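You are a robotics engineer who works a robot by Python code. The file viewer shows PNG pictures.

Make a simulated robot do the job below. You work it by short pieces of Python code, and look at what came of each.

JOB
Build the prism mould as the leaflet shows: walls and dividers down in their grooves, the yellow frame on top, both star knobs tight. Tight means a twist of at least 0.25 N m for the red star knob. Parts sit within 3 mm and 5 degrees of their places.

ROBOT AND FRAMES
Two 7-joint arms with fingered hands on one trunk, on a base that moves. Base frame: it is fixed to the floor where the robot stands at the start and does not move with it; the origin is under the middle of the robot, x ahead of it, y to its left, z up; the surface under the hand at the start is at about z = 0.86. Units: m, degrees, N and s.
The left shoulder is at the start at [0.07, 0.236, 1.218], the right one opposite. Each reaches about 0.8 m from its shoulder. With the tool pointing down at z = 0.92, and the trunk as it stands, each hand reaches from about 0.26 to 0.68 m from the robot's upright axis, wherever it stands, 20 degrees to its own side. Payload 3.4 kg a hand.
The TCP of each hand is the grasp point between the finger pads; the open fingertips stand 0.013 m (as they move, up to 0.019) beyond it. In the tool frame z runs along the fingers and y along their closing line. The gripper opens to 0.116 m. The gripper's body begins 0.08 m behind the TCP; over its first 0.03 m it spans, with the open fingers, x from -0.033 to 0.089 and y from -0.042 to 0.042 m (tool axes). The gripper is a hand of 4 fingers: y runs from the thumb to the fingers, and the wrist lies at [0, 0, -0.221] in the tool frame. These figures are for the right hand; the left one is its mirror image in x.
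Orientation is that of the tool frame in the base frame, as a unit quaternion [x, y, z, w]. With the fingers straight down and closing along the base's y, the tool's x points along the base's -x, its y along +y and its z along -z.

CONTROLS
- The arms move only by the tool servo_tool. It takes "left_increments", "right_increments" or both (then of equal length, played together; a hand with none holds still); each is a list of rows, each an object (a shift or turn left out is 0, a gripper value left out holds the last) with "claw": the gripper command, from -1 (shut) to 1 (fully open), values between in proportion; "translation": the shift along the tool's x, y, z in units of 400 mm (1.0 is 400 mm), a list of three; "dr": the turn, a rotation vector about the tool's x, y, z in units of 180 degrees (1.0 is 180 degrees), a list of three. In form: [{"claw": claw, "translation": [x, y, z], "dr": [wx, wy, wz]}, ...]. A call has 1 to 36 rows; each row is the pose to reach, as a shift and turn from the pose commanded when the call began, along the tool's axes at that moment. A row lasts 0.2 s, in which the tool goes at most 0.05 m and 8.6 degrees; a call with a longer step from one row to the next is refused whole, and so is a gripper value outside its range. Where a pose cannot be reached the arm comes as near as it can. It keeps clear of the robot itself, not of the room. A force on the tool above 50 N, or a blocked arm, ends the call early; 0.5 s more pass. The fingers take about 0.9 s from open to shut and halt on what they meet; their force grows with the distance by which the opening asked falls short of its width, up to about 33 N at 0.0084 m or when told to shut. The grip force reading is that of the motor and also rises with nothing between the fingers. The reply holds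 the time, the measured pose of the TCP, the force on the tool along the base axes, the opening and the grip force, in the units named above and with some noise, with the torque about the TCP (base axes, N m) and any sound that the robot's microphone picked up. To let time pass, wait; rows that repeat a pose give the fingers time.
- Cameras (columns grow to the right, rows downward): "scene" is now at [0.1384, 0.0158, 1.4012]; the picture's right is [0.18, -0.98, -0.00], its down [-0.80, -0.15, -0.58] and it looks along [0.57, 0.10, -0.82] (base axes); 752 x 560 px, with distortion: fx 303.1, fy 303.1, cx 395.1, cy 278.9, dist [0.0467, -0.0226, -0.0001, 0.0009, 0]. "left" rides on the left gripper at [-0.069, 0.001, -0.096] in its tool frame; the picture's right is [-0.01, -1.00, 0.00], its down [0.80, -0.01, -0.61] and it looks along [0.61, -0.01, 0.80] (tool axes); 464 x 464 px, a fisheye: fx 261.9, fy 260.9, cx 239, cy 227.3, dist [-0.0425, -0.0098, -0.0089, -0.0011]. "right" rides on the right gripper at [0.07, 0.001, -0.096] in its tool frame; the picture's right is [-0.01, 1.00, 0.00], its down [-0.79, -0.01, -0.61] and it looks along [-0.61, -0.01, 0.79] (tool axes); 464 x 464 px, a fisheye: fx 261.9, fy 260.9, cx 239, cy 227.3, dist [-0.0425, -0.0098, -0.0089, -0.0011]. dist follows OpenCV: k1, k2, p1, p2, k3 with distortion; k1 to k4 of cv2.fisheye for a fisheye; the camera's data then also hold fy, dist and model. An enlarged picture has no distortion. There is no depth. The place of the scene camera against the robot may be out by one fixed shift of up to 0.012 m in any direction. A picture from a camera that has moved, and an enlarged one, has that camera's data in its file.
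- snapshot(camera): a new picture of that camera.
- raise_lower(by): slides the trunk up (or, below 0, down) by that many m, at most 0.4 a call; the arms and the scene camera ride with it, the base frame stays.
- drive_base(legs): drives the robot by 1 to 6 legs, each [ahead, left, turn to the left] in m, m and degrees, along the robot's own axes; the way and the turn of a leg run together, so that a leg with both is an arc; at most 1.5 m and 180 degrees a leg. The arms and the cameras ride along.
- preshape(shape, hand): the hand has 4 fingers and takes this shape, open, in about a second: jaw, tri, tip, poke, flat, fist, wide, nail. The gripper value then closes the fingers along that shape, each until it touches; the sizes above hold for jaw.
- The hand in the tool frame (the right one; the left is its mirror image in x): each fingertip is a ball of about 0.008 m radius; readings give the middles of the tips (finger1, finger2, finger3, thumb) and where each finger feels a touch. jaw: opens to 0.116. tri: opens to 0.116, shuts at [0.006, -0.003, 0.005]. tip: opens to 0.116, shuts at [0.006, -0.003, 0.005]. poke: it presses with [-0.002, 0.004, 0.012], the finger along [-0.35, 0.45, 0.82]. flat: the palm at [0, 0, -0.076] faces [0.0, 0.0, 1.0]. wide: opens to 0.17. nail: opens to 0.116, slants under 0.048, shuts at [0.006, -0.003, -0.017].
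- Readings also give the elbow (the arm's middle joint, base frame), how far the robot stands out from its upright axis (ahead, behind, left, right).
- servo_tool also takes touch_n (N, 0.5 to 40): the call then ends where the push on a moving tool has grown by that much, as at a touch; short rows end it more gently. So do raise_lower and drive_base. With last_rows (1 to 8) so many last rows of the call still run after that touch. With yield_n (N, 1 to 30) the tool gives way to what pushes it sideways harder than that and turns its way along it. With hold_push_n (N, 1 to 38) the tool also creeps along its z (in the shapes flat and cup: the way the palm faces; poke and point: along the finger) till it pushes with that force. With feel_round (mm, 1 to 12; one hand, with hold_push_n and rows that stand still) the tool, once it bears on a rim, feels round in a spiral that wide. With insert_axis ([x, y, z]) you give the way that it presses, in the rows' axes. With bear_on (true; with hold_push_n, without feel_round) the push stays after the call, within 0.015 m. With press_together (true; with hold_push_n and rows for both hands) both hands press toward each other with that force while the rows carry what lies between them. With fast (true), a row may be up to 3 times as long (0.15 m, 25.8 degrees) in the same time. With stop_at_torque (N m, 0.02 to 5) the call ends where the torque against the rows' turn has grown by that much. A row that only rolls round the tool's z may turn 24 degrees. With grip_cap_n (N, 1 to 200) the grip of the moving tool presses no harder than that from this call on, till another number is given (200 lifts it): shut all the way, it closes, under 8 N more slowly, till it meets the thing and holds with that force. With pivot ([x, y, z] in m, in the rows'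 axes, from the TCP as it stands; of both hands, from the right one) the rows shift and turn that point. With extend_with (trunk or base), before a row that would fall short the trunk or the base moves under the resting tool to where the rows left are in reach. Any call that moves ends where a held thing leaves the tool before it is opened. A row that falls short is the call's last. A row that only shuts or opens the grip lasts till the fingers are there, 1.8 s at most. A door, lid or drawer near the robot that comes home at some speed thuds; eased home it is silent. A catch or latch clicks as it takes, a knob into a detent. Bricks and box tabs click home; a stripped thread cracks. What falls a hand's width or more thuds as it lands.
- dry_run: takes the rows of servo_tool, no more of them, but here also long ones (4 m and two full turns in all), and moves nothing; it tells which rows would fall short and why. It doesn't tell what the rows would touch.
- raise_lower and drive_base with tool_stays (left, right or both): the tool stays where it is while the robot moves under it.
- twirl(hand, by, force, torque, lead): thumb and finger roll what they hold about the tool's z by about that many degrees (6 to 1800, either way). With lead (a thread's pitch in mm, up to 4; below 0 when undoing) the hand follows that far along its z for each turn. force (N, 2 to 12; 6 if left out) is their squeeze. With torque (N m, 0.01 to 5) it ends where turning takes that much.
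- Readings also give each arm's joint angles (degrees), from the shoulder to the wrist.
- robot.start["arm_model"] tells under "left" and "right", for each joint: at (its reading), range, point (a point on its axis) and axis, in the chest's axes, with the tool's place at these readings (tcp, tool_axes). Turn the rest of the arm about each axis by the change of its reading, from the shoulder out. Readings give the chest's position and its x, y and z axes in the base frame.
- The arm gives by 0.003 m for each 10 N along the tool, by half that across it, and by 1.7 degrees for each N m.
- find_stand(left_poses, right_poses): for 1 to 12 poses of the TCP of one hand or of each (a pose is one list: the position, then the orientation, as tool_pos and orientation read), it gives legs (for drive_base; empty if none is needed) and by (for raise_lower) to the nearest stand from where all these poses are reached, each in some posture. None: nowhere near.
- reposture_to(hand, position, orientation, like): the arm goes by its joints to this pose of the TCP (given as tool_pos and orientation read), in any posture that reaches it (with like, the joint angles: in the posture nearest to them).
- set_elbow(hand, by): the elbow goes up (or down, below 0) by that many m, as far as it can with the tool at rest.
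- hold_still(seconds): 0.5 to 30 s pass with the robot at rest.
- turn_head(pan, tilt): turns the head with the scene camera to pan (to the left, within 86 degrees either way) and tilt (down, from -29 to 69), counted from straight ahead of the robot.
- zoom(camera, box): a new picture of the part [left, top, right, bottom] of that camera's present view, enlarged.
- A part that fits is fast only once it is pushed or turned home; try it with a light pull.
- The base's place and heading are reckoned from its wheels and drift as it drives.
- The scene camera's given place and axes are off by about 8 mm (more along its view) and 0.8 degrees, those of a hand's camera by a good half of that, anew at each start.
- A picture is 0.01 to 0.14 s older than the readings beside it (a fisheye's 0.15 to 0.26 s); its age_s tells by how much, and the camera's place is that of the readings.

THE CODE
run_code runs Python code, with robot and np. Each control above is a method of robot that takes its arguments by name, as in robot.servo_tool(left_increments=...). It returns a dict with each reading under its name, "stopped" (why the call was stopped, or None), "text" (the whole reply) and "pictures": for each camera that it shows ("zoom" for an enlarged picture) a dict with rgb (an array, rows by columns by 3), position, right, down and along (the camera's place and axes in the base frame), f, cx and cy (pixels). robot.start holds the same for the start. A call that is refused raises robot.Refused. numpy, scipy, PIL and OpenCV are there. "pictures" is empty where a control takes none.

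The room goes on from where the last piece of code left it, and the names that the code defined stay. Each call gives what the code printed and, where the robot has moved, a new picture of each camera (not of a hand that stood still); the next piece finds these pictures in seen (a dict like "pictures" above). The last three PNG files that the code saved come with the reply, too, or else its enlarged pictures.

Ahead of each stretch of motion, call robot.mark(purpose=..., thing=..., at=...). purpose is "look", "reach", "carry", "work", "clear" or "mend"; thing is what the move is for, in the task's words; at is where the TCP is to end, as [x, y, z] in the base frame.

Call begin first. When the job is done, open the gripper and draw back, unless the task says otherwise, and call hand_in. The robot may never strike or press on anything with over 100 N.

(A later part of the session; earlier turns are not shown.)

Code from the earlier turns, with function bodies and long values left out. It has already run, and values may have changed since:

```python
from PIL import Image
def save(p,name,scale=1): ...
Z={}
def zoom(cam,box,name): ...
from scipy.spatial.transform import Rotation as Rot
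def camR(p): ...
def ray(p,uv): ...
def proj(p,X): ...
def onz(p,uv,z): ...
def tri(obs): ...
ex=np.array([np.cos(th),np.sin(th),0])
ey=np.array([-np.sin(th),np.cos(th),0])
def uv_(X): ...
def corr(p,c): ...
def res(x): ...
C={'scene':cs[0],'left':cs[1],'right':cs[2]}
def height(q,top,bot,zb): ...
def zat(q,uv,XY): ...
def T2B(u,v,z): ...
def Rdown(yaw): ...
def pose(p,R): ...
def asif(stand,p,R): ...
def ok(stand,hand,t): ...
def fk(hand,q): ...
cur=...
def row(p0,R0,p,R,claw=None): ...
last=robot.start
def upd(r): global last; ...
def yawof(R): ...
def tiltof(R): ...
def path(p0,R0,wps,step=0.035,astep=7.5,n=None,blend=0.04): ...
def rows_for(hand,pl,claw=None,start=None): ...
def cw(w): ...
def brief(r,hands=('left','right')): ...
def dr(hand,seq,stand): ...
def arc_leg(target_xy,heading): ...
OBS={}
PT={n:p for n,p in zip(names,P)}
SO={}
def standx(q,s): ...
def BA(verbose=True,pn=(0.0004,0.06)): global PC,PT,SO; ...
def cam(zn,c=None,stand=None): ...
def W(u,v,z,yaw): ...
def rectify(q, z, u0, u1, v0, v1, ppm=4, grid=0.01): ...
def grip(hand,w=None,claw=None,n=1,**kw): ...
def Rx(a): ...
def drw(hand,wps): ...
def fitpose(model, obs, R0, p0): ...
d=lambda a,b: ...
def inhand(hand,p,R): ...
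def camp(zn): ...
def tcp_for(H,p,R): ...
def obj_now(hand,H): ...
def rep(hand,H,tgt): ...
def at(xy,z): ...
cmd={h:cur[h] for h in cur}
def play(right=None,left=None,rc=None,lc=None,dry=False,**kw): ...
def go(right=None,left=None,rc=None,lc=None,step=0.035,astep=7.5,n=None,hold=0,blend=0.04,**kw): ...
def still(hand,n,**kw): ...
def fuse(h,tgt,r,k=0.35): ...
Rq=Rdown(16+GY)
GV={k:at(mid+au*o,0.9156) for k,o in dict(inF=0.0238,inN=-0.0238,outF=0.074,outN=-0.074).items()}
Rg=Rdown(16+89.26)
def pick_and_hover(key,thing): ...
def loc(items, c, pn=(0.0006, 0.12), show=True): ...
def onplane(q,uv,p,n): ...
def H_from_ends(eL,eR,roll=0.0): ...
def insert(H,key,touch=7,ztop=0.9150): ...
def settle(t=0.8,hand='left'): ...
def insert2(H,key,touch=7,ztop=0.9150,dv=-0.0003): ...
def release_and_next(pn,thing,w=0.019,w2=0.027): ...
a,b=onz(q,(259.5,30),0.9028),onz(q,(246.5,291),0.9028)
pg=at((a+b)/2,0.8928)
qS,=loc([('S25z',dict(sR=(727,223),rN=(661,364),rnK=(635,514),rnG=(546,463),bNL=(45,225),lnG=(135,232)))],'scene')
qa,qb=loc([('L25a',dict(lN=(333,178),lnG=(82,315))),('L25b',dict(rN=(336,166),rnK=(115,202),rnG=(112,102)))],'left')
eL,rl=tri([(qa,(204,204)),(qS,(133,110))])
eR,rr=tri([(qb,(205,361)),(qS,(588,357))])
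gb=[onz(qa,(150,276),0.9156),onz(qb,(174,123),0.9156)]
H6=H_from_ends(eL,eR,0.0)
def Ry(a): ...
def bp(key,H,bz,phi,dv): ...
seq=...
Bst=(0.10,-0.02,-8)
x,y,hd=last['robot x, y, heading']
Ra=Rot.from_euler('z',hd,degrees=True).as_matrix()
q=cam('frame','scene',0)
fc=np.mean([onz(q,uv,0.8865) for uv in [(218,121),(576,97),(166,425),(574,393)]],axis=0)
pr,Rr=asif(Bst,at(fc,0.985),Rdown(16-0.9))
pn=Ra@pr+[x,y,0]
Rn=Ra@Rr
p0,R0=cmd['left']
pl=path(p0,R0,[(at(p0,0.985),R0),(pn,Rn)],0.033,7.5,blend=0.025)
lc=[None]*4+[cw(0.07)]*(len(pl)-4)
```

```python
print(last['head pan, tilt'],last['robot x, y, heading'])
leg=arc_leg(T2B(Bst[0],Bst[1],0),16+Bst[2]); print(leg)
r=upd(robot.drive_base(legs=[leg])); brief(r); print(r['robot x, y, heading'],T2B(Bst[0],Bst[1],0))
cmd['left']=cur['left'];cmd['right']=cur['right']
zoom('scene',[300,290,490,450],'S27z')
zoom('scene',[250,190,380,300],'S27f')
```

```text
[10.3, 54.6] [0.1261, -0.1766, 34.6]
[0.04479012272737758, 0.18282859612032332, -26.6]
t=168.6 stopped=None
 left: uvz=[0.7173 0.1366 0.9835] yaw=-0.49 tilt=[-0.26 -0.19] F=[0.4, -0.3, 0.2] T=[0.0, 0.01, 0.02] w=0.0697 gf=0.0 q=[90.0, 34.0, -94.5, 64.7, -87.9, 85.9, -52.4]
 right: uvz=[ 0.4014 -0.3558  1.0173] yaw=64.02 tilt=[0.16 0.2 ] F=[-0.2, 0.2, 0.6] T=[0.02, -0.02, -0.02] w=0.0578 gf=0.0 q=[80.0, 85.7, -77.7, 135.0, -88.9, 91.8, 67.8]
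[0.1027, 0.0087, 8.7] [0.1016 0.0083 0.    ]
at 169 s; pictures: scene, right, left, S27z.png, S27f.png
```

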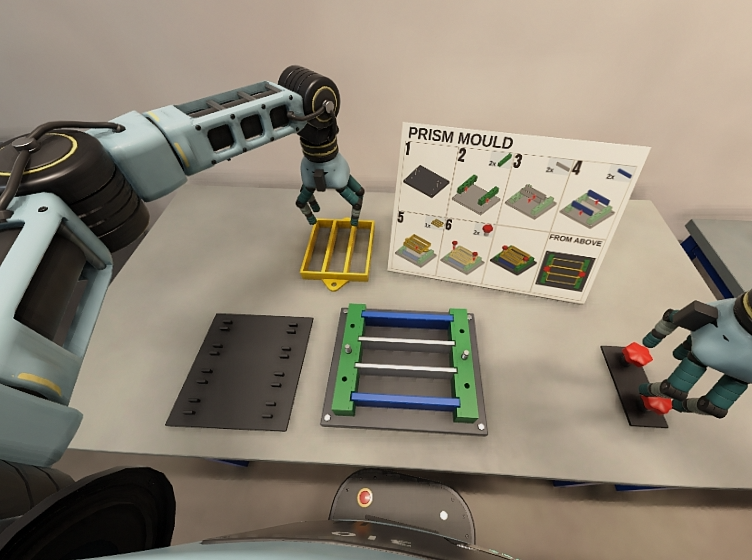

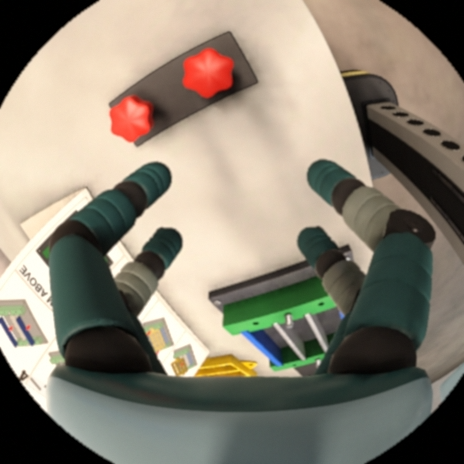

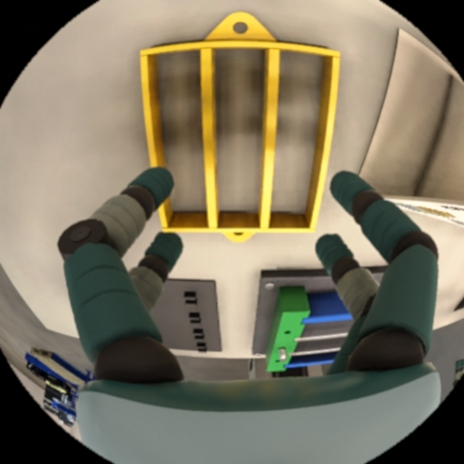

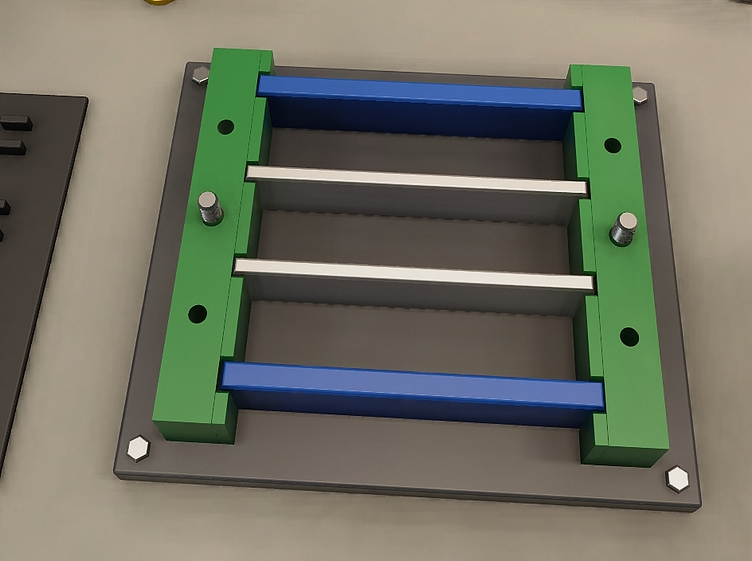

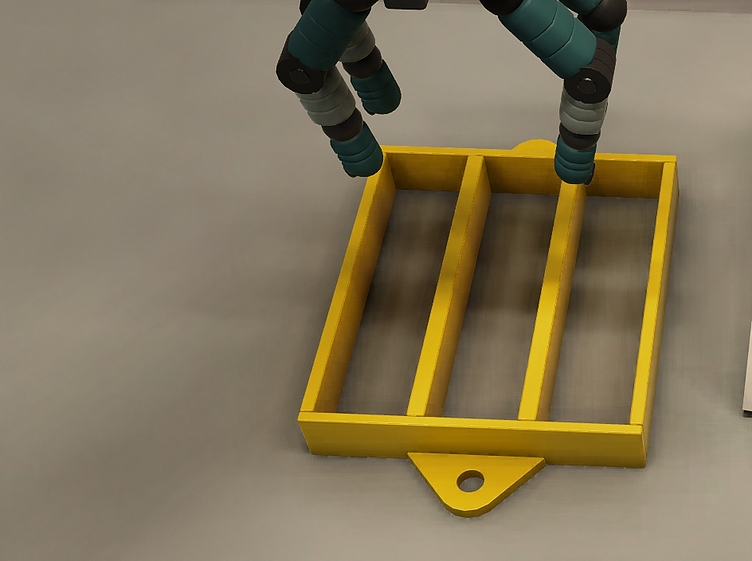

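```python
Z['L27']=seen['left'];Z['R27']=seen['right']
zoom('left',[130,0,350,250],'L27f')
zoom('left',[240,260,345,380],'L27p')
zoom('right',[200,255,345,375],'R27p')
```

```text
at 169 s; pictures: L27f.png, L27p.png, R27p.png
```

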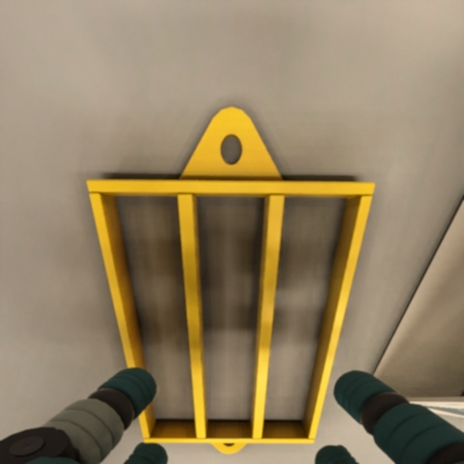

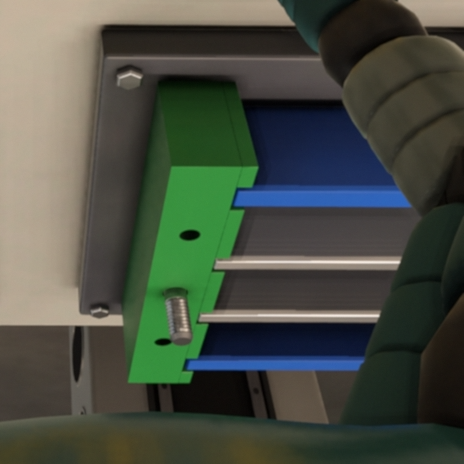

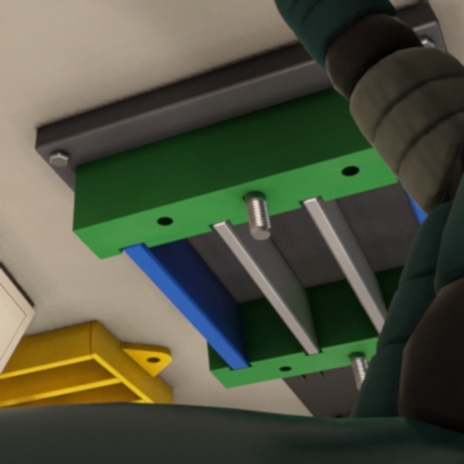

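```python
zoom('right',[100,30,260,155],'R27k')
zoom('scene',[590,330,690,430],'S27k')
```

```text
at 169 s; pictures: R27k.png, S27k.png
```

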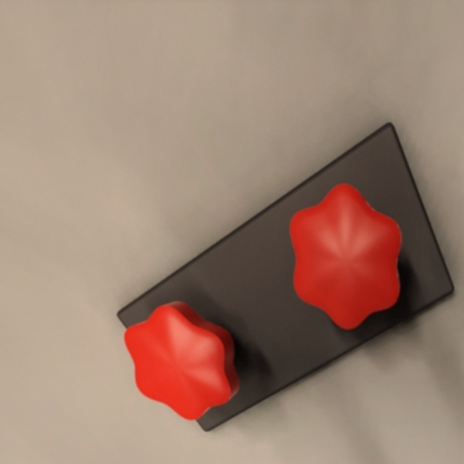

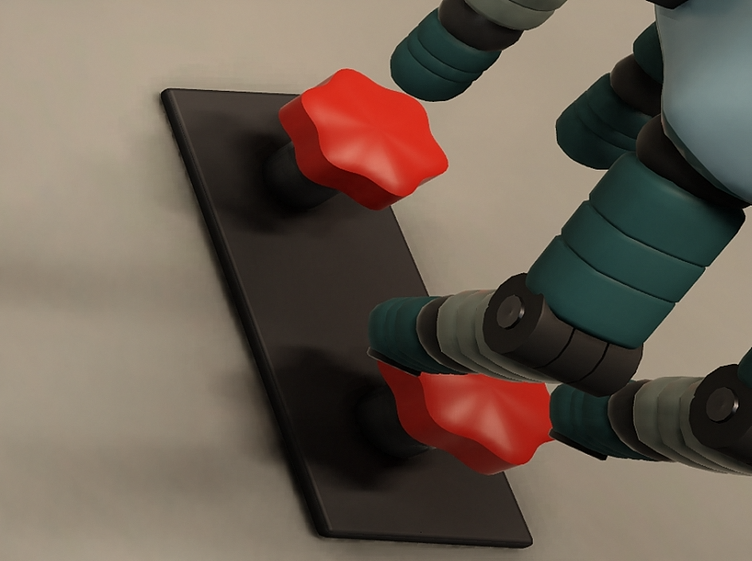

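```python
OBS['S27z']=('scene',2,dict(bFL=(201,75),bFR=(640,95),bNL=(139,448),bNR=(678,477),sL=(207,200),sR=(627,220),lF2=(225,127),lN2=(197,313),rF2=(613,145),rN2=(629,336)))
OBS['L27p']=('left',2,dict(bFL=(129,77),bNL=(99,312),sL=(181,340),lF2=(190,235),lN2=(162,342)))
OBS['R27p']=('right',2,dict(bFR=(59,158),sR=(261,235),rF2=(165,221),rN2=(350,171),lF2=(285,369),fN=(153,360)))
OBS['S27f']=('scene',2,dict(fN=(470,481),cNL=(298,418),cNR=(643,432),cFL=(383,146),cFR=(677,156)))
OBS['L27f']=('left',2,dict(cFL=(87,180),cFR=(375,183),cNL=(143,442),cNR=(314,443)))
OBS['frame']=('scene',0,dict(fN=(381,475),cFL=(218,121),cFR=(576,97),cNL=(166,425),cNR=(574,393)))
OBS['R27k']=('right',2,dict(k1=(174,363),k2=(346,258)))
OBS['S27k']=('scene',2,dict(k1=(374,131)))
for n in ('lF','lN','rF','rN'): PT[n+'2']=PT[n].copy()
PT['fN']=T2B(0.62,0.135,0.868)
for n,(u,v) in dict(cFL=(0.80,0.205),cFR=(0.80,0.06),cNL=(0.635,0.207),cNR=(0.635,0.06)).items(): PT[n]=T2B(u,v,0.8865)
STAND=2; BA(verbose=False); print(SO,{k:(np.degrees(v[:3]).round(2),(v[3:]*1000).round(1)) for k,v in C.items()})
for n in 'sL sR lF2 lN2 rF2 rN2 k1 k2 fN cFL cFR cNL cNR'.split(): print(n,uv_(PT[n]))
q=camp('L27f'); fF=onz(q,(231,149),PT['fN'][2]); print('fF',uv_(fF),np.linalg.norm(fF-PT['fN']),np.linalg.norm(PT['sL']-PT['sR']))
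print('hole',[uv_(onz(q,uv,PT['fN'][2])) for uv in [(220,149),(242,149),(231,134),(231,165)]])
zf=np.mean([PT[n][2] for n in ('cFL','cFR','cNL','cNR')])
print('ribs',[uv_(onz(q,uv,zf)) for uv in [(177,195),(193,195),(269,196),(285,196),(196,437),(206,437),(252,438),(262,438)]])
for z_ in ('S27z','L27p','R27p','S27f','L27f','R27k','S27k'):
    o=OBS[z_][2]; print(z_,np.abs(np.atleast_2d(proj(camp(z_),[PT[n] for n in o]))-np.array(list(o.values()))).max().round(1),np.degrees(PC[z_][:3]).round(2),(PC[z_][3:]*1000).round(1))
```

```text
{0: array([ 0.0041, -0.0005, -0.0085]), 1: array([0.0003, 0.0036, 0.0071])} {'scene': (array([0.61, 0.15, 0.2 ]), array([-10.4,  -7.6,   3.6])), 'left': (array([ 0.62,  0.01, -0.21]), array([-4.5, -0.3,  1.1])), 'right': (array([ 0.06, -0.03,  0.06]), array([-0.4,  2.3,  3.3]))}
sL [0.4487 0.0792 0.9356]
sR [ 0.4471 -0.1184  0.9353]
lF2 [0.4968 0.0787 0.9161]
lN2 [0.4014 0.0799 0.9161]
rF2 [ 0.495  -0.119   0.9161]
rN2 [ 0.3995 -0.1182  0.916 ]
k1 [ 0.4723 -0.419   0.9079]
k2 [ 0.396  -0.4178  0.9079]
fN [0.6212 0.1415 0.8657]
cFL [0.8042 0.2129 0.8859]
cFR [0.8036 0.0668 0.8855]
cNL [0.6364 0.2146 0.8859]
cNR [0.6356 0.0673 0.8858]
fF [0.8186 0.1404 0.8657] 0.1973864442163862 0.19756164440842608
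hole [array([0.8185, 0.1462, 0.8657]), array([0.8186, 0.1345, 0.8657]), array([0.8241, 0.1404, 0.8657]), array([0.8124, 0.1403, 0.8657])]
ribs [array([0.7985, 0.1683, 0.8858]), array([0.7986, 0.16  , 0.8858]), array([0.7983, 0.1206, 0.8858]), array([0.7983, 0.1123, 0.8858]), array([0.6417, 0.169 , 0.8858]), array([0.6417, 0.1604, 0.8858]), array([0.6407, 0.1213, 0.8858]), array([0.6408, 0.1127, 0.8858])]
S27z 0.7 [-0.03 -0.06  0.08] [-0.3  0.1 -0.2]
L27p 0.8 [-0.07  0.07 -0.03] [ 0.5  0.5 -0.3]
R27p 1.2 [ 0.02 -0.06  0.  ] [-0.4 -0.2  0.2]
S27f 2.5 [ 0.01 -0.12 -0.05] [-0.3  0.  -0.1]
L27f 0.5 [0.01 0.05 0.02] [ 0.6 -0.2 -0. ]
R27k 1.4 [-0.05  0.04 -0.  ] [0.2 0.3 0.6]
S27k 0.1 [-0.02 -0.02  0.02] [-0.1  0.1  0. ]
at 169 s; pictures: none, as the robot has not moved
```

```python
fc=(fF+PT['fN'])/2; pg=at(fc,0.881); Rg=Rdown(16-0.35)
r=go(left=[(pg+[0,0,0.055],Rg),(pg,Rg)],step=0.02,blend=0.015,touch_n=5)
Z['L28']=robot.snapshot(camera='left')['pictures']['left']
if r['stopped'] is None: r=grip('left',claw=-1)
```

```text
t=173.2 stopped=None
 left: uvz=[0.7201 0.1396 0.8808] yaw=-0.60 tilt=[ 0.21 -0.15] F=[-0.4, -0.5, 0.0] T=[0.02, 0.0, -0.01] w=0.0697 gf=0.1 q=[79.8, 30.4, -96.7, 57.2, -91.2, 75.0, -55.5]
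 left joints allow a turn about the tool's z of: [110.0, -220.0]
   left meas-cmd mm [ 0.2 -1.3 -0.2] deg [ 0.14 -0.21  0.25]
t=174.6 stopped=None
 left: uvz=[0.7201 0.1396 0.8803] yaw=-0.60 tilt=[ 0.21 -0.15] F=[-0.6, -0.2, 0.6] T=[0.03, 0.06, 0.01] w=0.0491 gf=33.0 q=[79.8, 30.3, -96.7, 57.1, -91.2, 75.0, -55.5]
 left_touch: [[-0.0182, 0.0283, 0.0046], [0.0186, 0.029, 0.0054], [0.0191, -0.0277, 0.0042], [-0.0194, -0.0277, 0.0037]] | left joints allow a turn about the tool's z of: [110.0, -220.0]
 tips [[-0.0193, 0.0338, 0.0057], [0.0188, 0.033, 0.0048], [0.0187, -0.0322, 0.0046], [-0.019, -0.0317, 0.0043]]
at 175 s; pictures: scene, left
```

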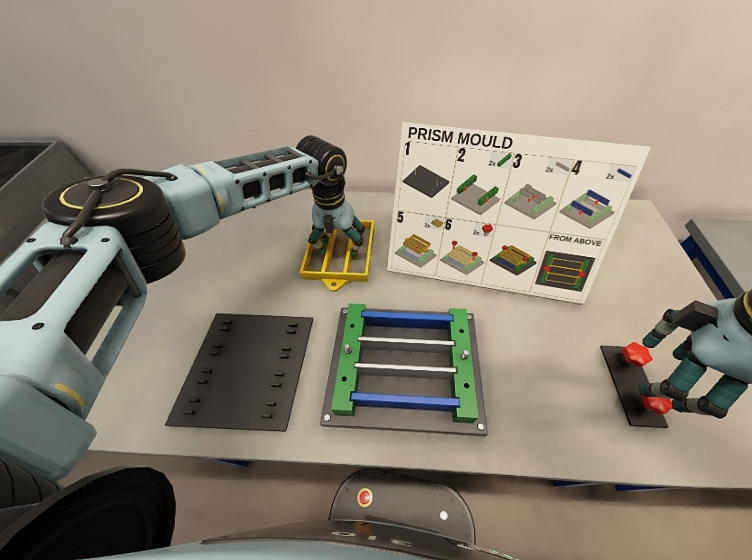

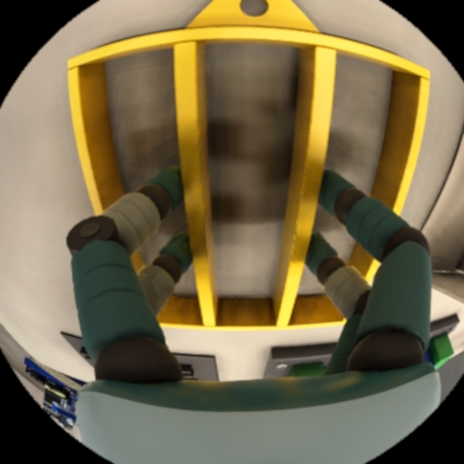

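```python
mid=(PT['sL']+PT['sR'])/2; dsl=uv_(PT['sL'])-uv_(PT['sR']); GY=np.degrees(np.arctan2(dsl[1],dsl[0])); print(GY,uv_(mid)); Rq=Rdown(16+GY)
p0,R0=cmd['left']
wl=[(at(p0,0.98),R0),W(0.58,0.12,0.985,20),(at(mid,0.985),Rq),(at(mid,0.964),Rq)]
if go(left=wl,step=0.03,astep=7,blend=0.025,dry=True):
    robot.mark(purpose='carry',thing='yellow frame onto the studs',at=list(map(float,at(mid,0.935))))
    r=go(left=wl,step=0.03,astep=7,blend=0.025,hold=1)
    zoom('scene',[300,290,490,450],'S29z')
    zoom('left',[180,0,330,80],'L29a')
    zoom('right',[200,255,345,375],'R29p')
```

```text
89.52568540225671 [ 0.4479 -0.0196  0.9354]
every row is in reach
t=179.4 stopped=None
 left: uvz=[ 0.4463 -0.0206  0.9626] yaw=89.69 tilt=[-0.05  0.25] F=[0.4, -0.1, -2.0] T=[0.01, 0.01, -0.01] w=0.0491 gf=33.4 q=[87.9, 29.6, -96.8, 121.2, -95.9, 84.5, 99.1]
 left_touch: [[-0.0196, 0.0288, 0.0051], [0.0194, 0.0295, 0.005], [0.0189, -0.0274, 0.0051], [-0.0193, -0.0269, 0.004]] | left joints allow a turn about the tool's z of: [270.0, -70.0]
   left meas-cmd mm [-1.6 -1.  -1.4] deg [-0.05 -0.25 -0.16]
at 179 s; pictures: scene, left, S29z.png, L29a.png, R29p.png
```

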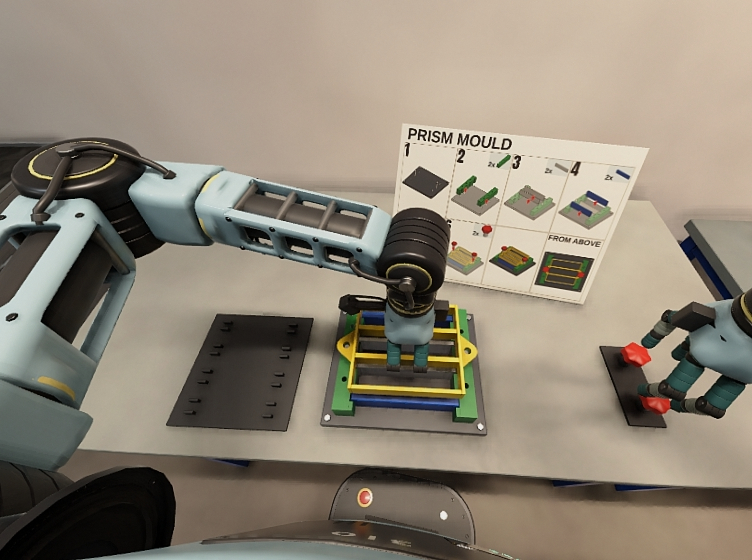

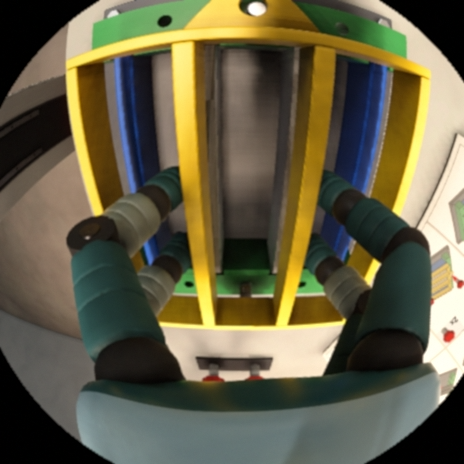

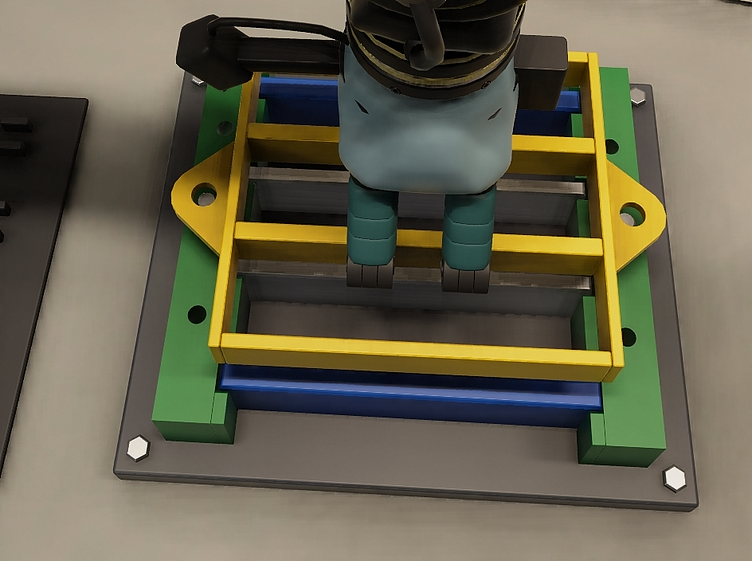

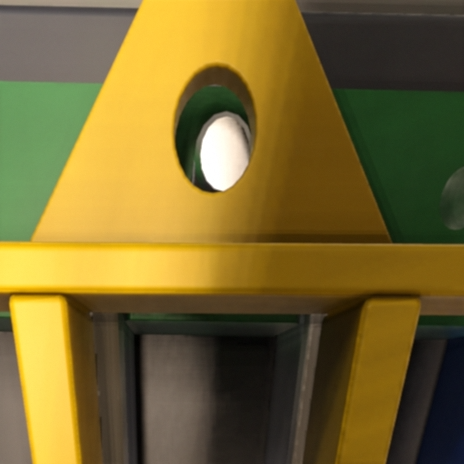

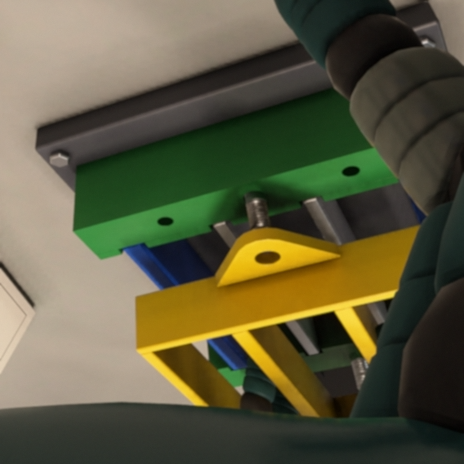

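```python
qS,=loc([('S29z',dict(bNL=(138,448),bNR=(675,477),lN2=(196,314),bFR=(637,96),lF2=(225,128)))],'scene')
qa,=loc([('L29a',dict(sL=(225,152)))],'left')
qR,=loc([('R29p',dict(bFR=(59,158),rF2=(165,221),rN2=(350,171)))],'right')
eL,rl=tri([(qa,(215,128)),(qS,(204,194))]); eR,rr=tri([(qR,(267,257)),(qS,(632,214))])
print(uv_(eL),rl,uv_(eR),rr,np.linalg.norm(eL-eR)); print(uv_(PT['sL']),uv_(PT['sR']))
H7=H_from_ends(eL,eR,0.0)
```

```text
loc scene [-0.03 -0.07  0.08] [-0.2  0.1 -0. ] res 0.5
 loc left [0.06 0.01 0.01] [ 0.2 -0.4 -0.5] res 0.2
 loc right [ 0.07 -0.02 -0.  ] [-0.1 -0.3  0.1] res 0.3
[0.4463 0.078  0.9489] [0.006 0.006] [ 0.4457 -0.1193  0.9474] [0.1612 0.1612] 0.19737182748787277
[0.4487 0.0792 0.9356] [ 0.4471 -0.1184  0.9353]
H [ 0.0814  0.2878 14.413 ] [-0.1885 -0.147 ]
at 179 s; pictures: none, as the robot has not moved
```

```python
zs=[0.947,0.9455,0.944,0.942,0.9395,0.937,0.933,0.929,0.925,0.921,0.918,0.916]
r=play(left=[tcp_for(H7,at(mid,z),Rq) for z in zs],touch_n=7); rep('left',H7,mid)
zoom('scene',[320,300,490,420],'S30z')
```

```text
t=182.2 stopped=stopped in row 12 (left hand): the force on the tool changed by as much as was asked; the commanded pose now lies on the row's line, as far along as the tool got
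 left: uvz=[ 0.4479 -0.0194  0.9404] yaw=89.60 tilt=[ 0.07 -0.09] F=[0.0, 0.4, -0.9] T=[-0.03, 0.01, 0.0] w=0.0491 gf=33.1 q=[85.5, 29.7, -98.8, 120.1, -99.3, 82.3, 98.5]
 left_touch: [[-0.0187, 0.029, 0.0047], [0.0196, 0.0289, 0.0046], [0.0185, -0.0264, 0.0038], [-0.0183, -0.0267, 0.004]] | left joints allow a turn about the tool's z of: [270.0, -70.0] | stopped in row 12 (left hand): the force on the tool changed by as much as was asked; the commanded pose now lies on the row's line, as far along as the tool got
  obj [ 0.4476 -0.0195  0.926 ] err mm [-0.302   0.1122] yaw 89.74 tilt [0.07 0.1 ]
at 182 s; pictures: scene, left, S30z.png
```

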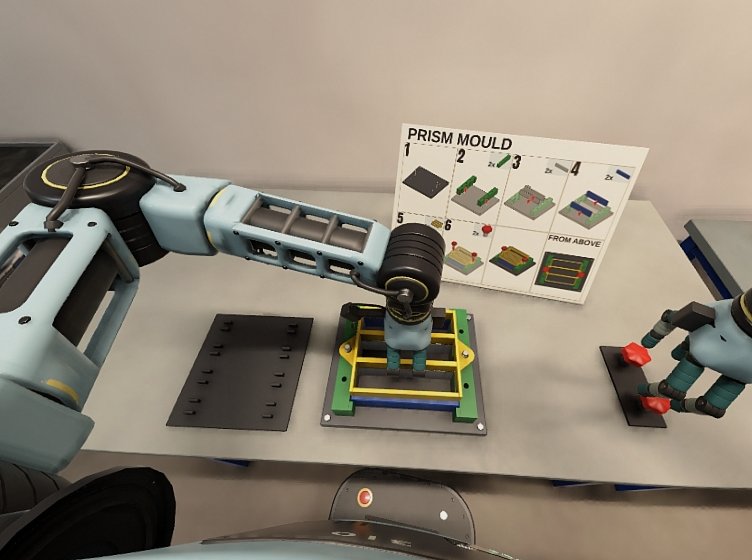

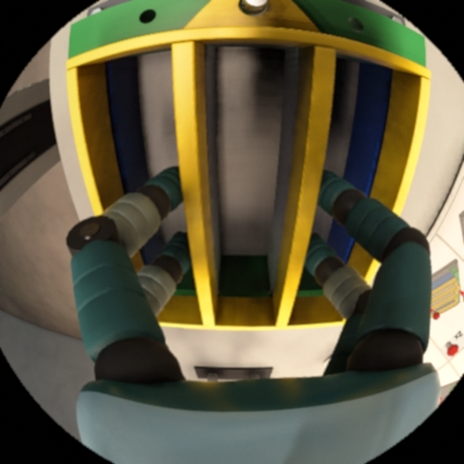

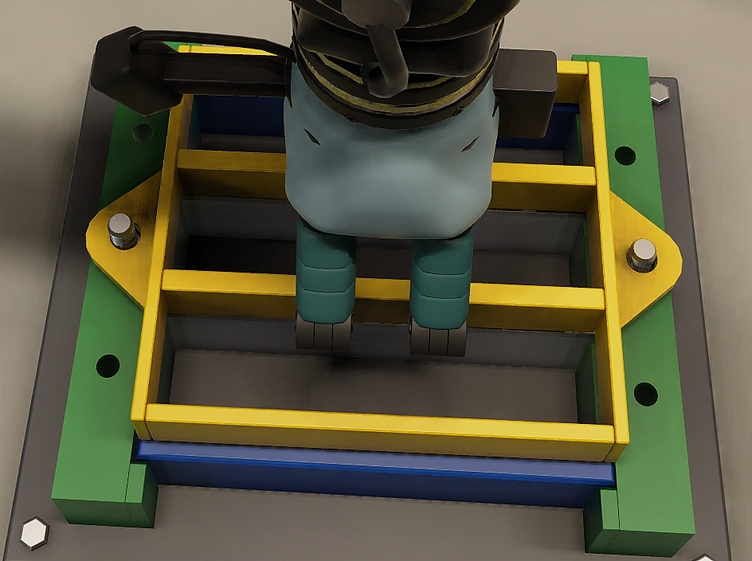

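```python
r=still('left',8,hold_push_n=7); rep('left',H7,mid)
zoom('scene',[320,300,490,420],'S31z')
zoom('right',[200,255,345,375],'R31p')
```

```text
t=184.0 stopped=None
 left: uvz=[ 0.4479 -0.0194  0.9402] yaw=89.53 tilt=[ 0.07 -0.09] F=[-0.9, 0.4, 5.7] T=[-0.01, 0.06, -0.02] w=0.0491 gf=33.1 q=[85.4, 29.7, -98.9, 120.0, -99.3, 82.2, 98.3]
 left_touch: [[-0.019, 0.0288, 0.0048], [0.0187, 0.0288, 0.0051], [0.019, -0.0262, 0.0049], [-0.0193, -0.0269, 0.0045]] | left joints allow a turn about the tool's z of: [270.0, -70.0]
  obj [ 0.4476 -0.0195  0.9258] err mm [-0.3021  0.1125] yaw 89.67 tilt [0.07 0.1 ]
at 184 s; pictures: scene, S31z.png, R31p.png
```

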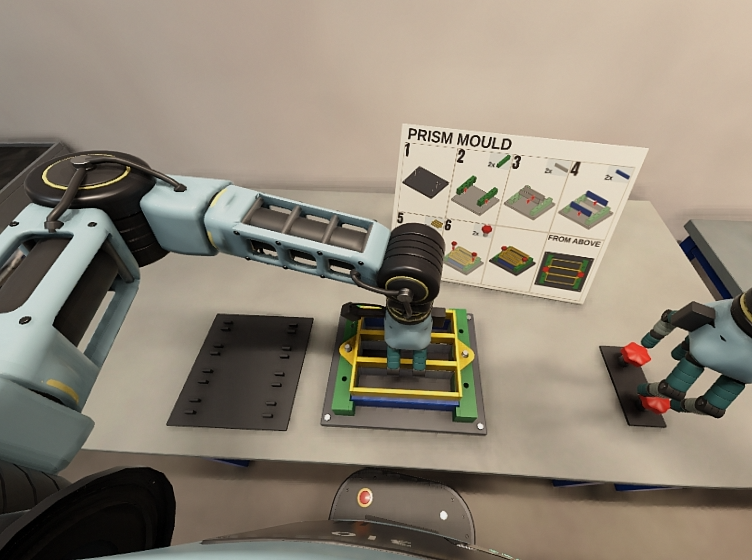

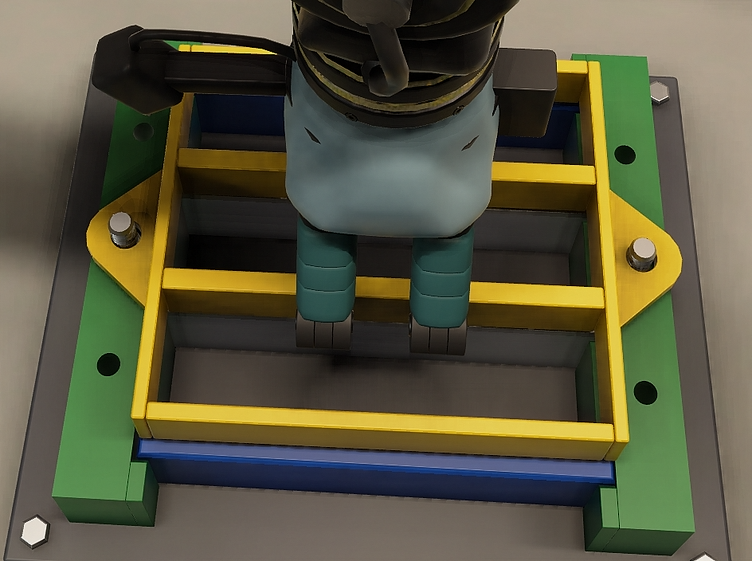

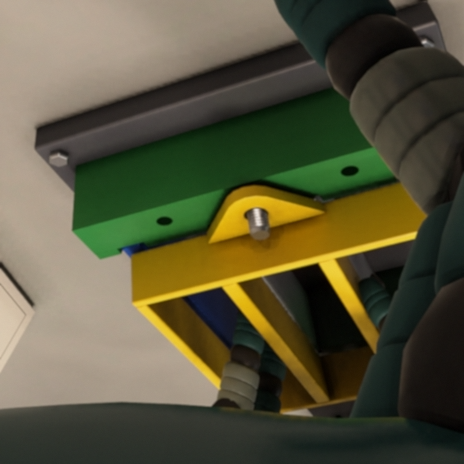

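```python
zoom('scene',[325,328,375,372],'S32l')
zoom('scene',[440,332,490,376],'S32r')
zoom('left',[215,0,295,30],'L32a')
```

```text
at 184 s; pictures: S32l.png, S32r.png, L32a.png
```

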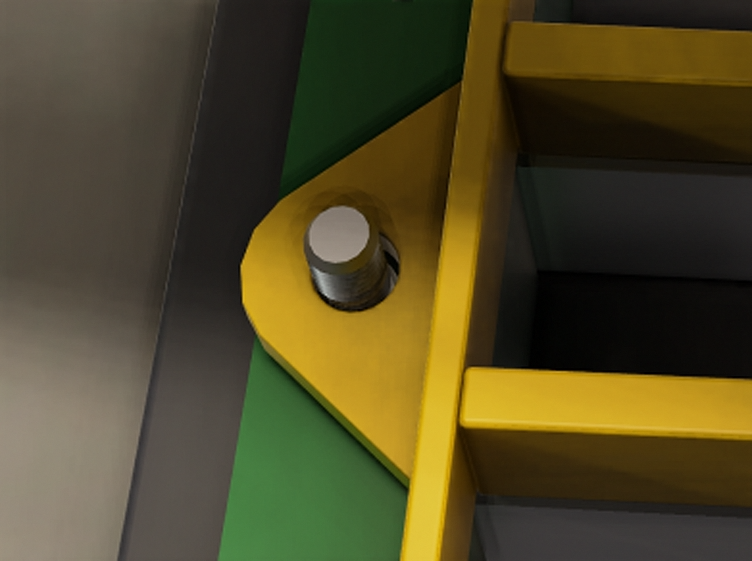

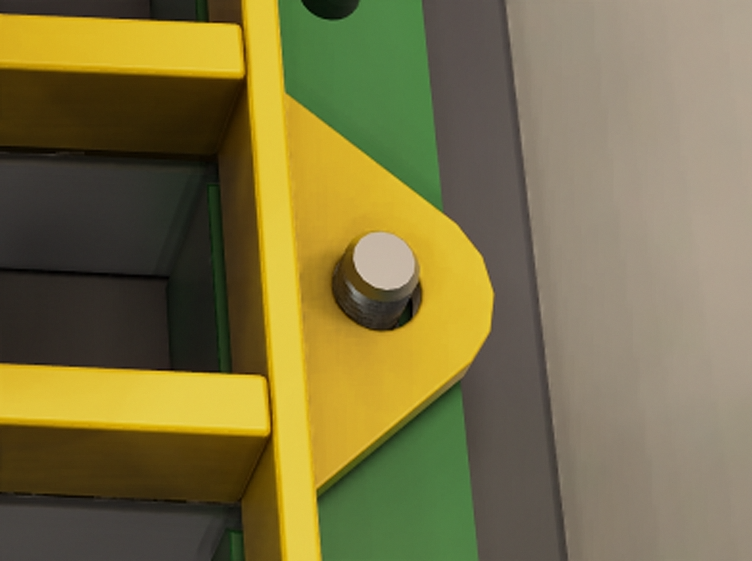

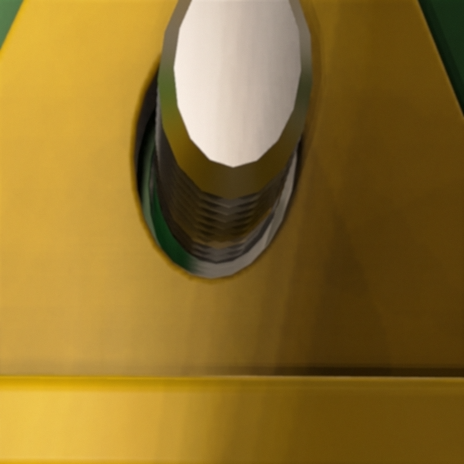

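```python
zoom('right',[262,300,318,345],'R32r')
zoom('scene',[335,375,485,425],'S32n')
```

```text
at 184 s; pictures: R32r.png, S32n.png
```

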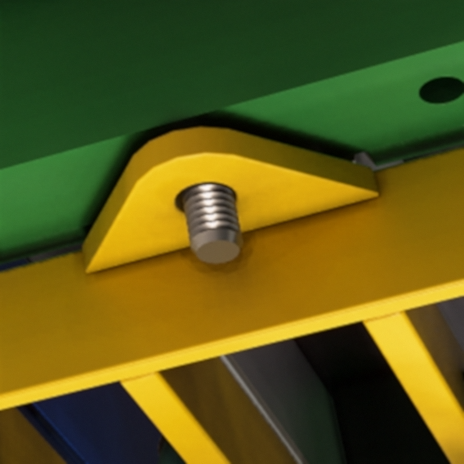

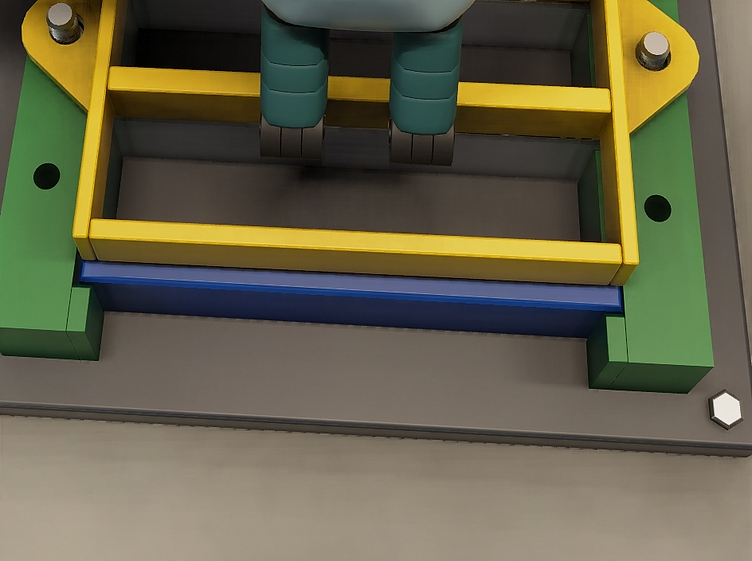

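```python
for zn,hc,sc in [('S32l',(355,268),(339,234)),('S32r',(378,287),(384,260))]:
    q=cam(Z[zn],'scene'); print(zn,(uv_(onz(q,sc,0.9355))-uv_(onz(q,hc,0.9258)))*1000)
q=cam(Z['L32a'],'left'); s_=uv_(onz(q,(237,66),0.9355)); print(s_,[uv_(onz(q,uv,0.9258)) for uv in [(131,175),(213,280)]],[uv_(onz(q,uv,0.9355)) for uv in [(174,70),(301,66),(234,168)]])
```

```text
S32l [0.5814 0.9669 9.7   ]
S32r [-0.2861  1.0338  9.7   ]
[0.4492 0.0784 0.9355] [array([0.4425, 0.0763, 0.9258]), array([0.4487, 0.0711, 0.9258])] [array([0.4452, 0.0782, 0.9355]), array([0.4533, 0.0784, 0.9355]), array([0.4493, 0.0742, 0.9355])]
at 184 s; pictures: none, as the robot has not moved
```

```python
robot.mark(purpose='work',thing='ease the yellow frame down over the stud shoulders',at=list(map(float,at(cur['left'][0],0.935))))
p0,R0=cmd['left']; R1=Rot.from_euler('z',-0.25,degrees=True).as_matrix()@R0
pl=[(p0+ey*d*0.001+ex*0.00015,R1) for d in (0.3,0.6,0.9,1.1,1.3,1.5,1.6,1.6,1.5,1.3,1.2,1.2)]
r=play(left=pl,hold_push_n=6); rep('left',H7,mid)
zoom('right',[262,295,318,340],'R33r')
```

```text
t=186.6 stopped=None
 left: uvz=[ 0.4487 -0.0189  0.9368] yaw=89.21 tilt=[-0.09 -0.07] F=[-1.3, -0.3, 3.8] T=[-0.03, 0.14, 0.02] w=0.0491 gf=32.9 q=[85.0, 29.9, -99.2, 119.8, -99.6, 81.9, 97.5]
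 left_touch: [[-0.0193, 0.0299, 0.005], [0.0195, 0.0285, 0.0053], [0.0187, -0.0272, 0.0042], [-0.0193, -0.027, 0.0046]] | left joints allow a turn about the tool's z of: [270.0, -90.0]
   left meas-cmd mm [ 0.6 -0.7 -3.4] deg [-0.16 -0.02  0.07]
  obj [ 0.4484 -0.019   0.9224] err mm [0.4267 0.6275] yaw 89.35 tilt [-0.09  0.12]
at 187 s; pictures: scene, left, R33r.png
```

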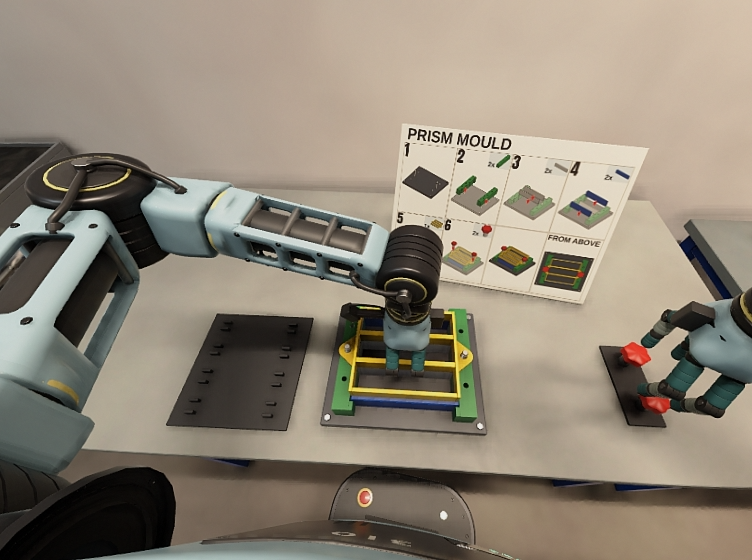

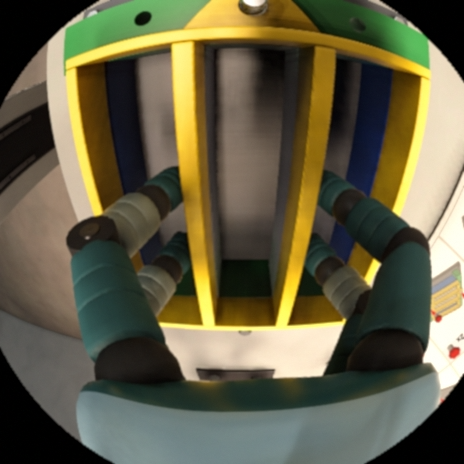

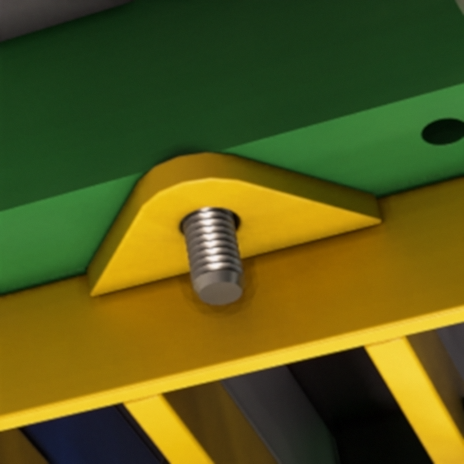

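```python
robot.mark(purpose='clear',thing='yellow frame',at=list(map(float,T2B(0.45,0.29,1.03))))
r=grip('left',w=0.068); cmd['left']=cur['left']; p0,R0=cmd['left']
pl=path(p0,R0,[(at(p0,1.0),R0),W(0.45,0.29,1.03,89.5)],0.033,7.5,blend=0.025)
r=play(left=pl,lc=[None]*4+[1.0]*(len(pl)-4))
robot.mark(purpose='reach',thing='first red star knob',at=list(map(float,at(PT['k1'],0.905))))
r=upd(robot.preshape(shape='tri',hand='right')); brief(r,('right',)); print(r['right_fingertips'])
zoom('scene',[320,300,490,420],'S34z')
zoom('left',[150,250,330,385],'L34z')
```

```text
t=188.2 stopped=None
 left: uvz=[ 0.4484 -0.0191  0.9366] yaw=89.11 tilt=[ 0.07 -0.09] F=[0.0, 0.3, 0.5] T=[0.03, 0.04, -0.02] w=0.0679 gf=0.0 q=[85.0, 29.8, -99.2, 120.0, -99.9, 81.9, 97.8]
 left joints allow a turn about the tool's z of: [270.0, -90.0]
 tips [[-0.0197, 0.0429, 0.0045], [0.0199, 0.0434, 0.0049], [0.0193, -0.0418, 0.005], [-0.0192, -0.0428, 0.0046]]
t=191.6 stopped=None
 left: uvz=[0.4503 0.2892 1.0262] yaw=89.53 tilt=[ 0.07 -0.09] F=[-0.7, 0.7, -0.7] T=[-0.04, 0.01, 0.02] w=0.1153 gf=0.2 q=[90.6, 101.5, -86.3, 137.8, -87.0, 92.7, 43.5]
 left joints allow a turn about the tool's z of: [210.0, -120.0]
   left meas-cmd mm [ 0.3 -0.8 -3.8] deg [ 0.07  0.09 -0.03]
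t=192.5 stopped=None
 right: uvz=[ 0.4017 -0.3568  1.0179] yaw=64.02 tilt=[0.16 0.2 ] F=[0.0, 0.5, 0.0] T=[-0.03, -0.02, -0.03] w=0.1148 gf=0.1 q=[80.1, 85.4, -77.6, 134.6, -88.9, 92.0, 67.7]
[[0.0184, 0.0649, 0.0049], [-0.0194, 0.065, 0.0055], [-0.0189, -0.0652, 0.0051], [0.0177, -0.0662, 0.0041]]
at 193 s; pictures: scene, right, left, S34z.png, L34z.png
```

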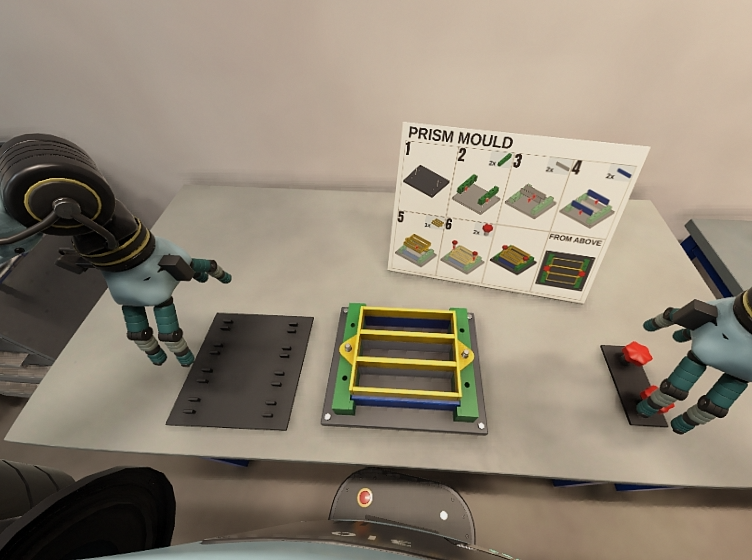

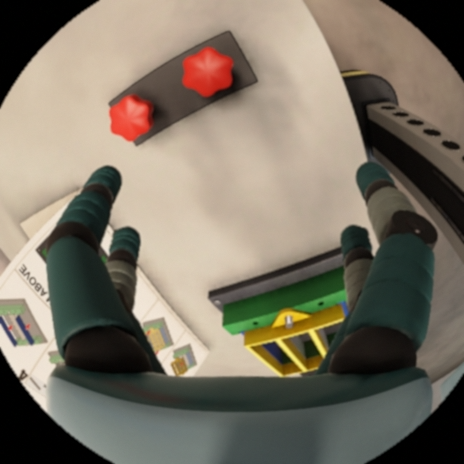

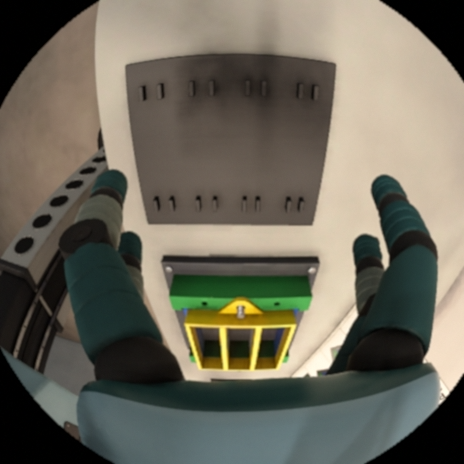

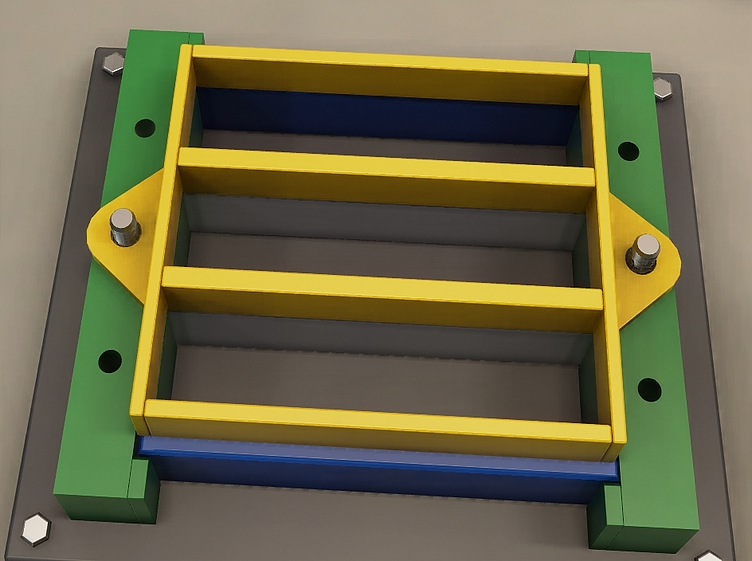

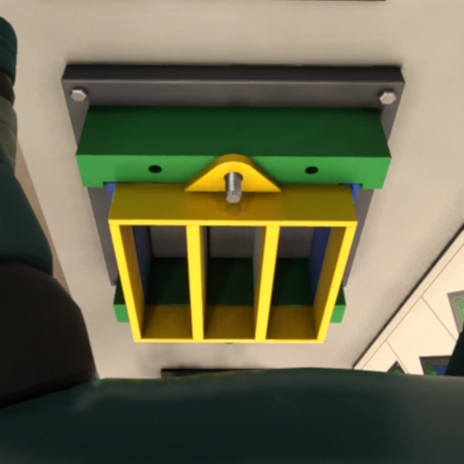

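```python
def polar(q,uvs,c,z):
    out=[]
    for uv in uvs:
        d=uv_(onz(q,uv,z))-uv_(c); out.append((round(np.hypot(d[0],d[1])*1000,1),round(np.degrees(np.arctan2(d[1],d[0])))))
    return out
q=camp('R27k'); print('k2',polar(q,[(344,183),(401,232),(396,298),(350,329),(296,292),(292,220)],PT['k2'],0.904),'valleys',polar(q,[(318,205),(295,255),(325,310)],PT['k2'],0.904))
q=standx(camp('R16k'),SO[1]); print('k1',polar(q,[(41,305),(74,245),(125,246),(150,303),(117,359),(68,359)],PT['k1'],0.904),'valleys',polar(q,[(58,275),(99,248),(137,276),(92,358),(55,330)],PT['k1'],0.904))
q=camp('S27k')
print('tray',[uv_(onz(q,uv,0.865)) for uv in [(166,91),(322,533),(531,541)]])
lob=[(347,70),(416,101),(447,160),(403,195),(333,163),(304,97)]
for z in (0.904,0.906,0.908): print(z,polar(q,lob,PT['k1'],z))
c=onz(q,(403,195),0.906); print('star side',zat(q,(378,209),c))
for z in (0.865,0.87,0.875,0.88): print(z,proj(q,at(PT['k1'],z)),proj(q,at(PT['k1'],z)+ey*0.009),proj(q,at(PT['k1'],z)-ex*0.009))
zoom('scene',[605,335,660,380],'S35k')
im=Z['S35k']['rgb'].astype(float); Image.fromarray((255*(im/255)**0.5).astype(np.uint8)).save('a.png')
im=Z['knobs']['rgb'].astype(float); Image.fromarray((255*(im/255)**0.5).astype(np.uint8)).save('b.png')
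```

```text
k2 [(np.float64(20.1), -119), (np.float64(20.7), 174), (np.float64(21.1), 118), (np.float64(22.2), 62), (np.float64(21.8), 1), (np.float64(20.4), -58)] valleys [(np.float64(16.6), -87), (np.float64(18.0), -29), (np.float64(18.4), 33)]
k1 [(np.float64(20.3), 1), (np.float64(19.7), -64), (np.float64(20.0), -119), (np.float64(21.5), -180), (np.float64(22.1), 120), (np.float64(21.1), 65)] valleys [(np.float64(16.7), -32), (np.float64(16.9), -91), (np.float64(17.6), -151), (np.float64(18.8), 93), (np.float64(17.1), 31)]
tray [array([ 0.5029, -0.3896,  0.865 ]), array([ 0.3656, -0.3875,  0.865 ]), array([ 0.3661, -0.4472,  0.865 ])]
0.904 [(np.float64(22.2), -8), (np.float64(23.8), -59), (np.float64(22.6), -107), (np.float64(18.9), -169), (np.float64(16.4), 124), (np.float64(18.6), 49)]
0.906 [(np.float64(21.1), -4), (np.float64(21.9), -59), (np.float64(21.3), -111), (np.float64(19.4), -174), (np.float64(18.2), 124), (np.float64(19.2), 54)]
0.908 [(np.float64(20.1), 0), (np.float64(20.0), -58), (np.float64(20.1), -115), (np.float64(20.2), -179), (np.float64(19.9), 123), (np.float64(20.0), 59)]
star side [ 0.5514 -0.2798  0.8942]
0.865 [290.0996 182.4091] [262.021 181.238] [300.8956 209.3539]
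0.87 [299.3353 176.7561] [271.0502 175.5789] [310.2973 203.8437]
0.875 [308.7053 171.0208] [280.2106 169.8375] [319.837  198.2527]
0.88 [318.2126 165.2015] [289.5051 164.012 ] [329.5179 192.5789]
at 193 s; pictures: S35k.png, a.png, b.png
```

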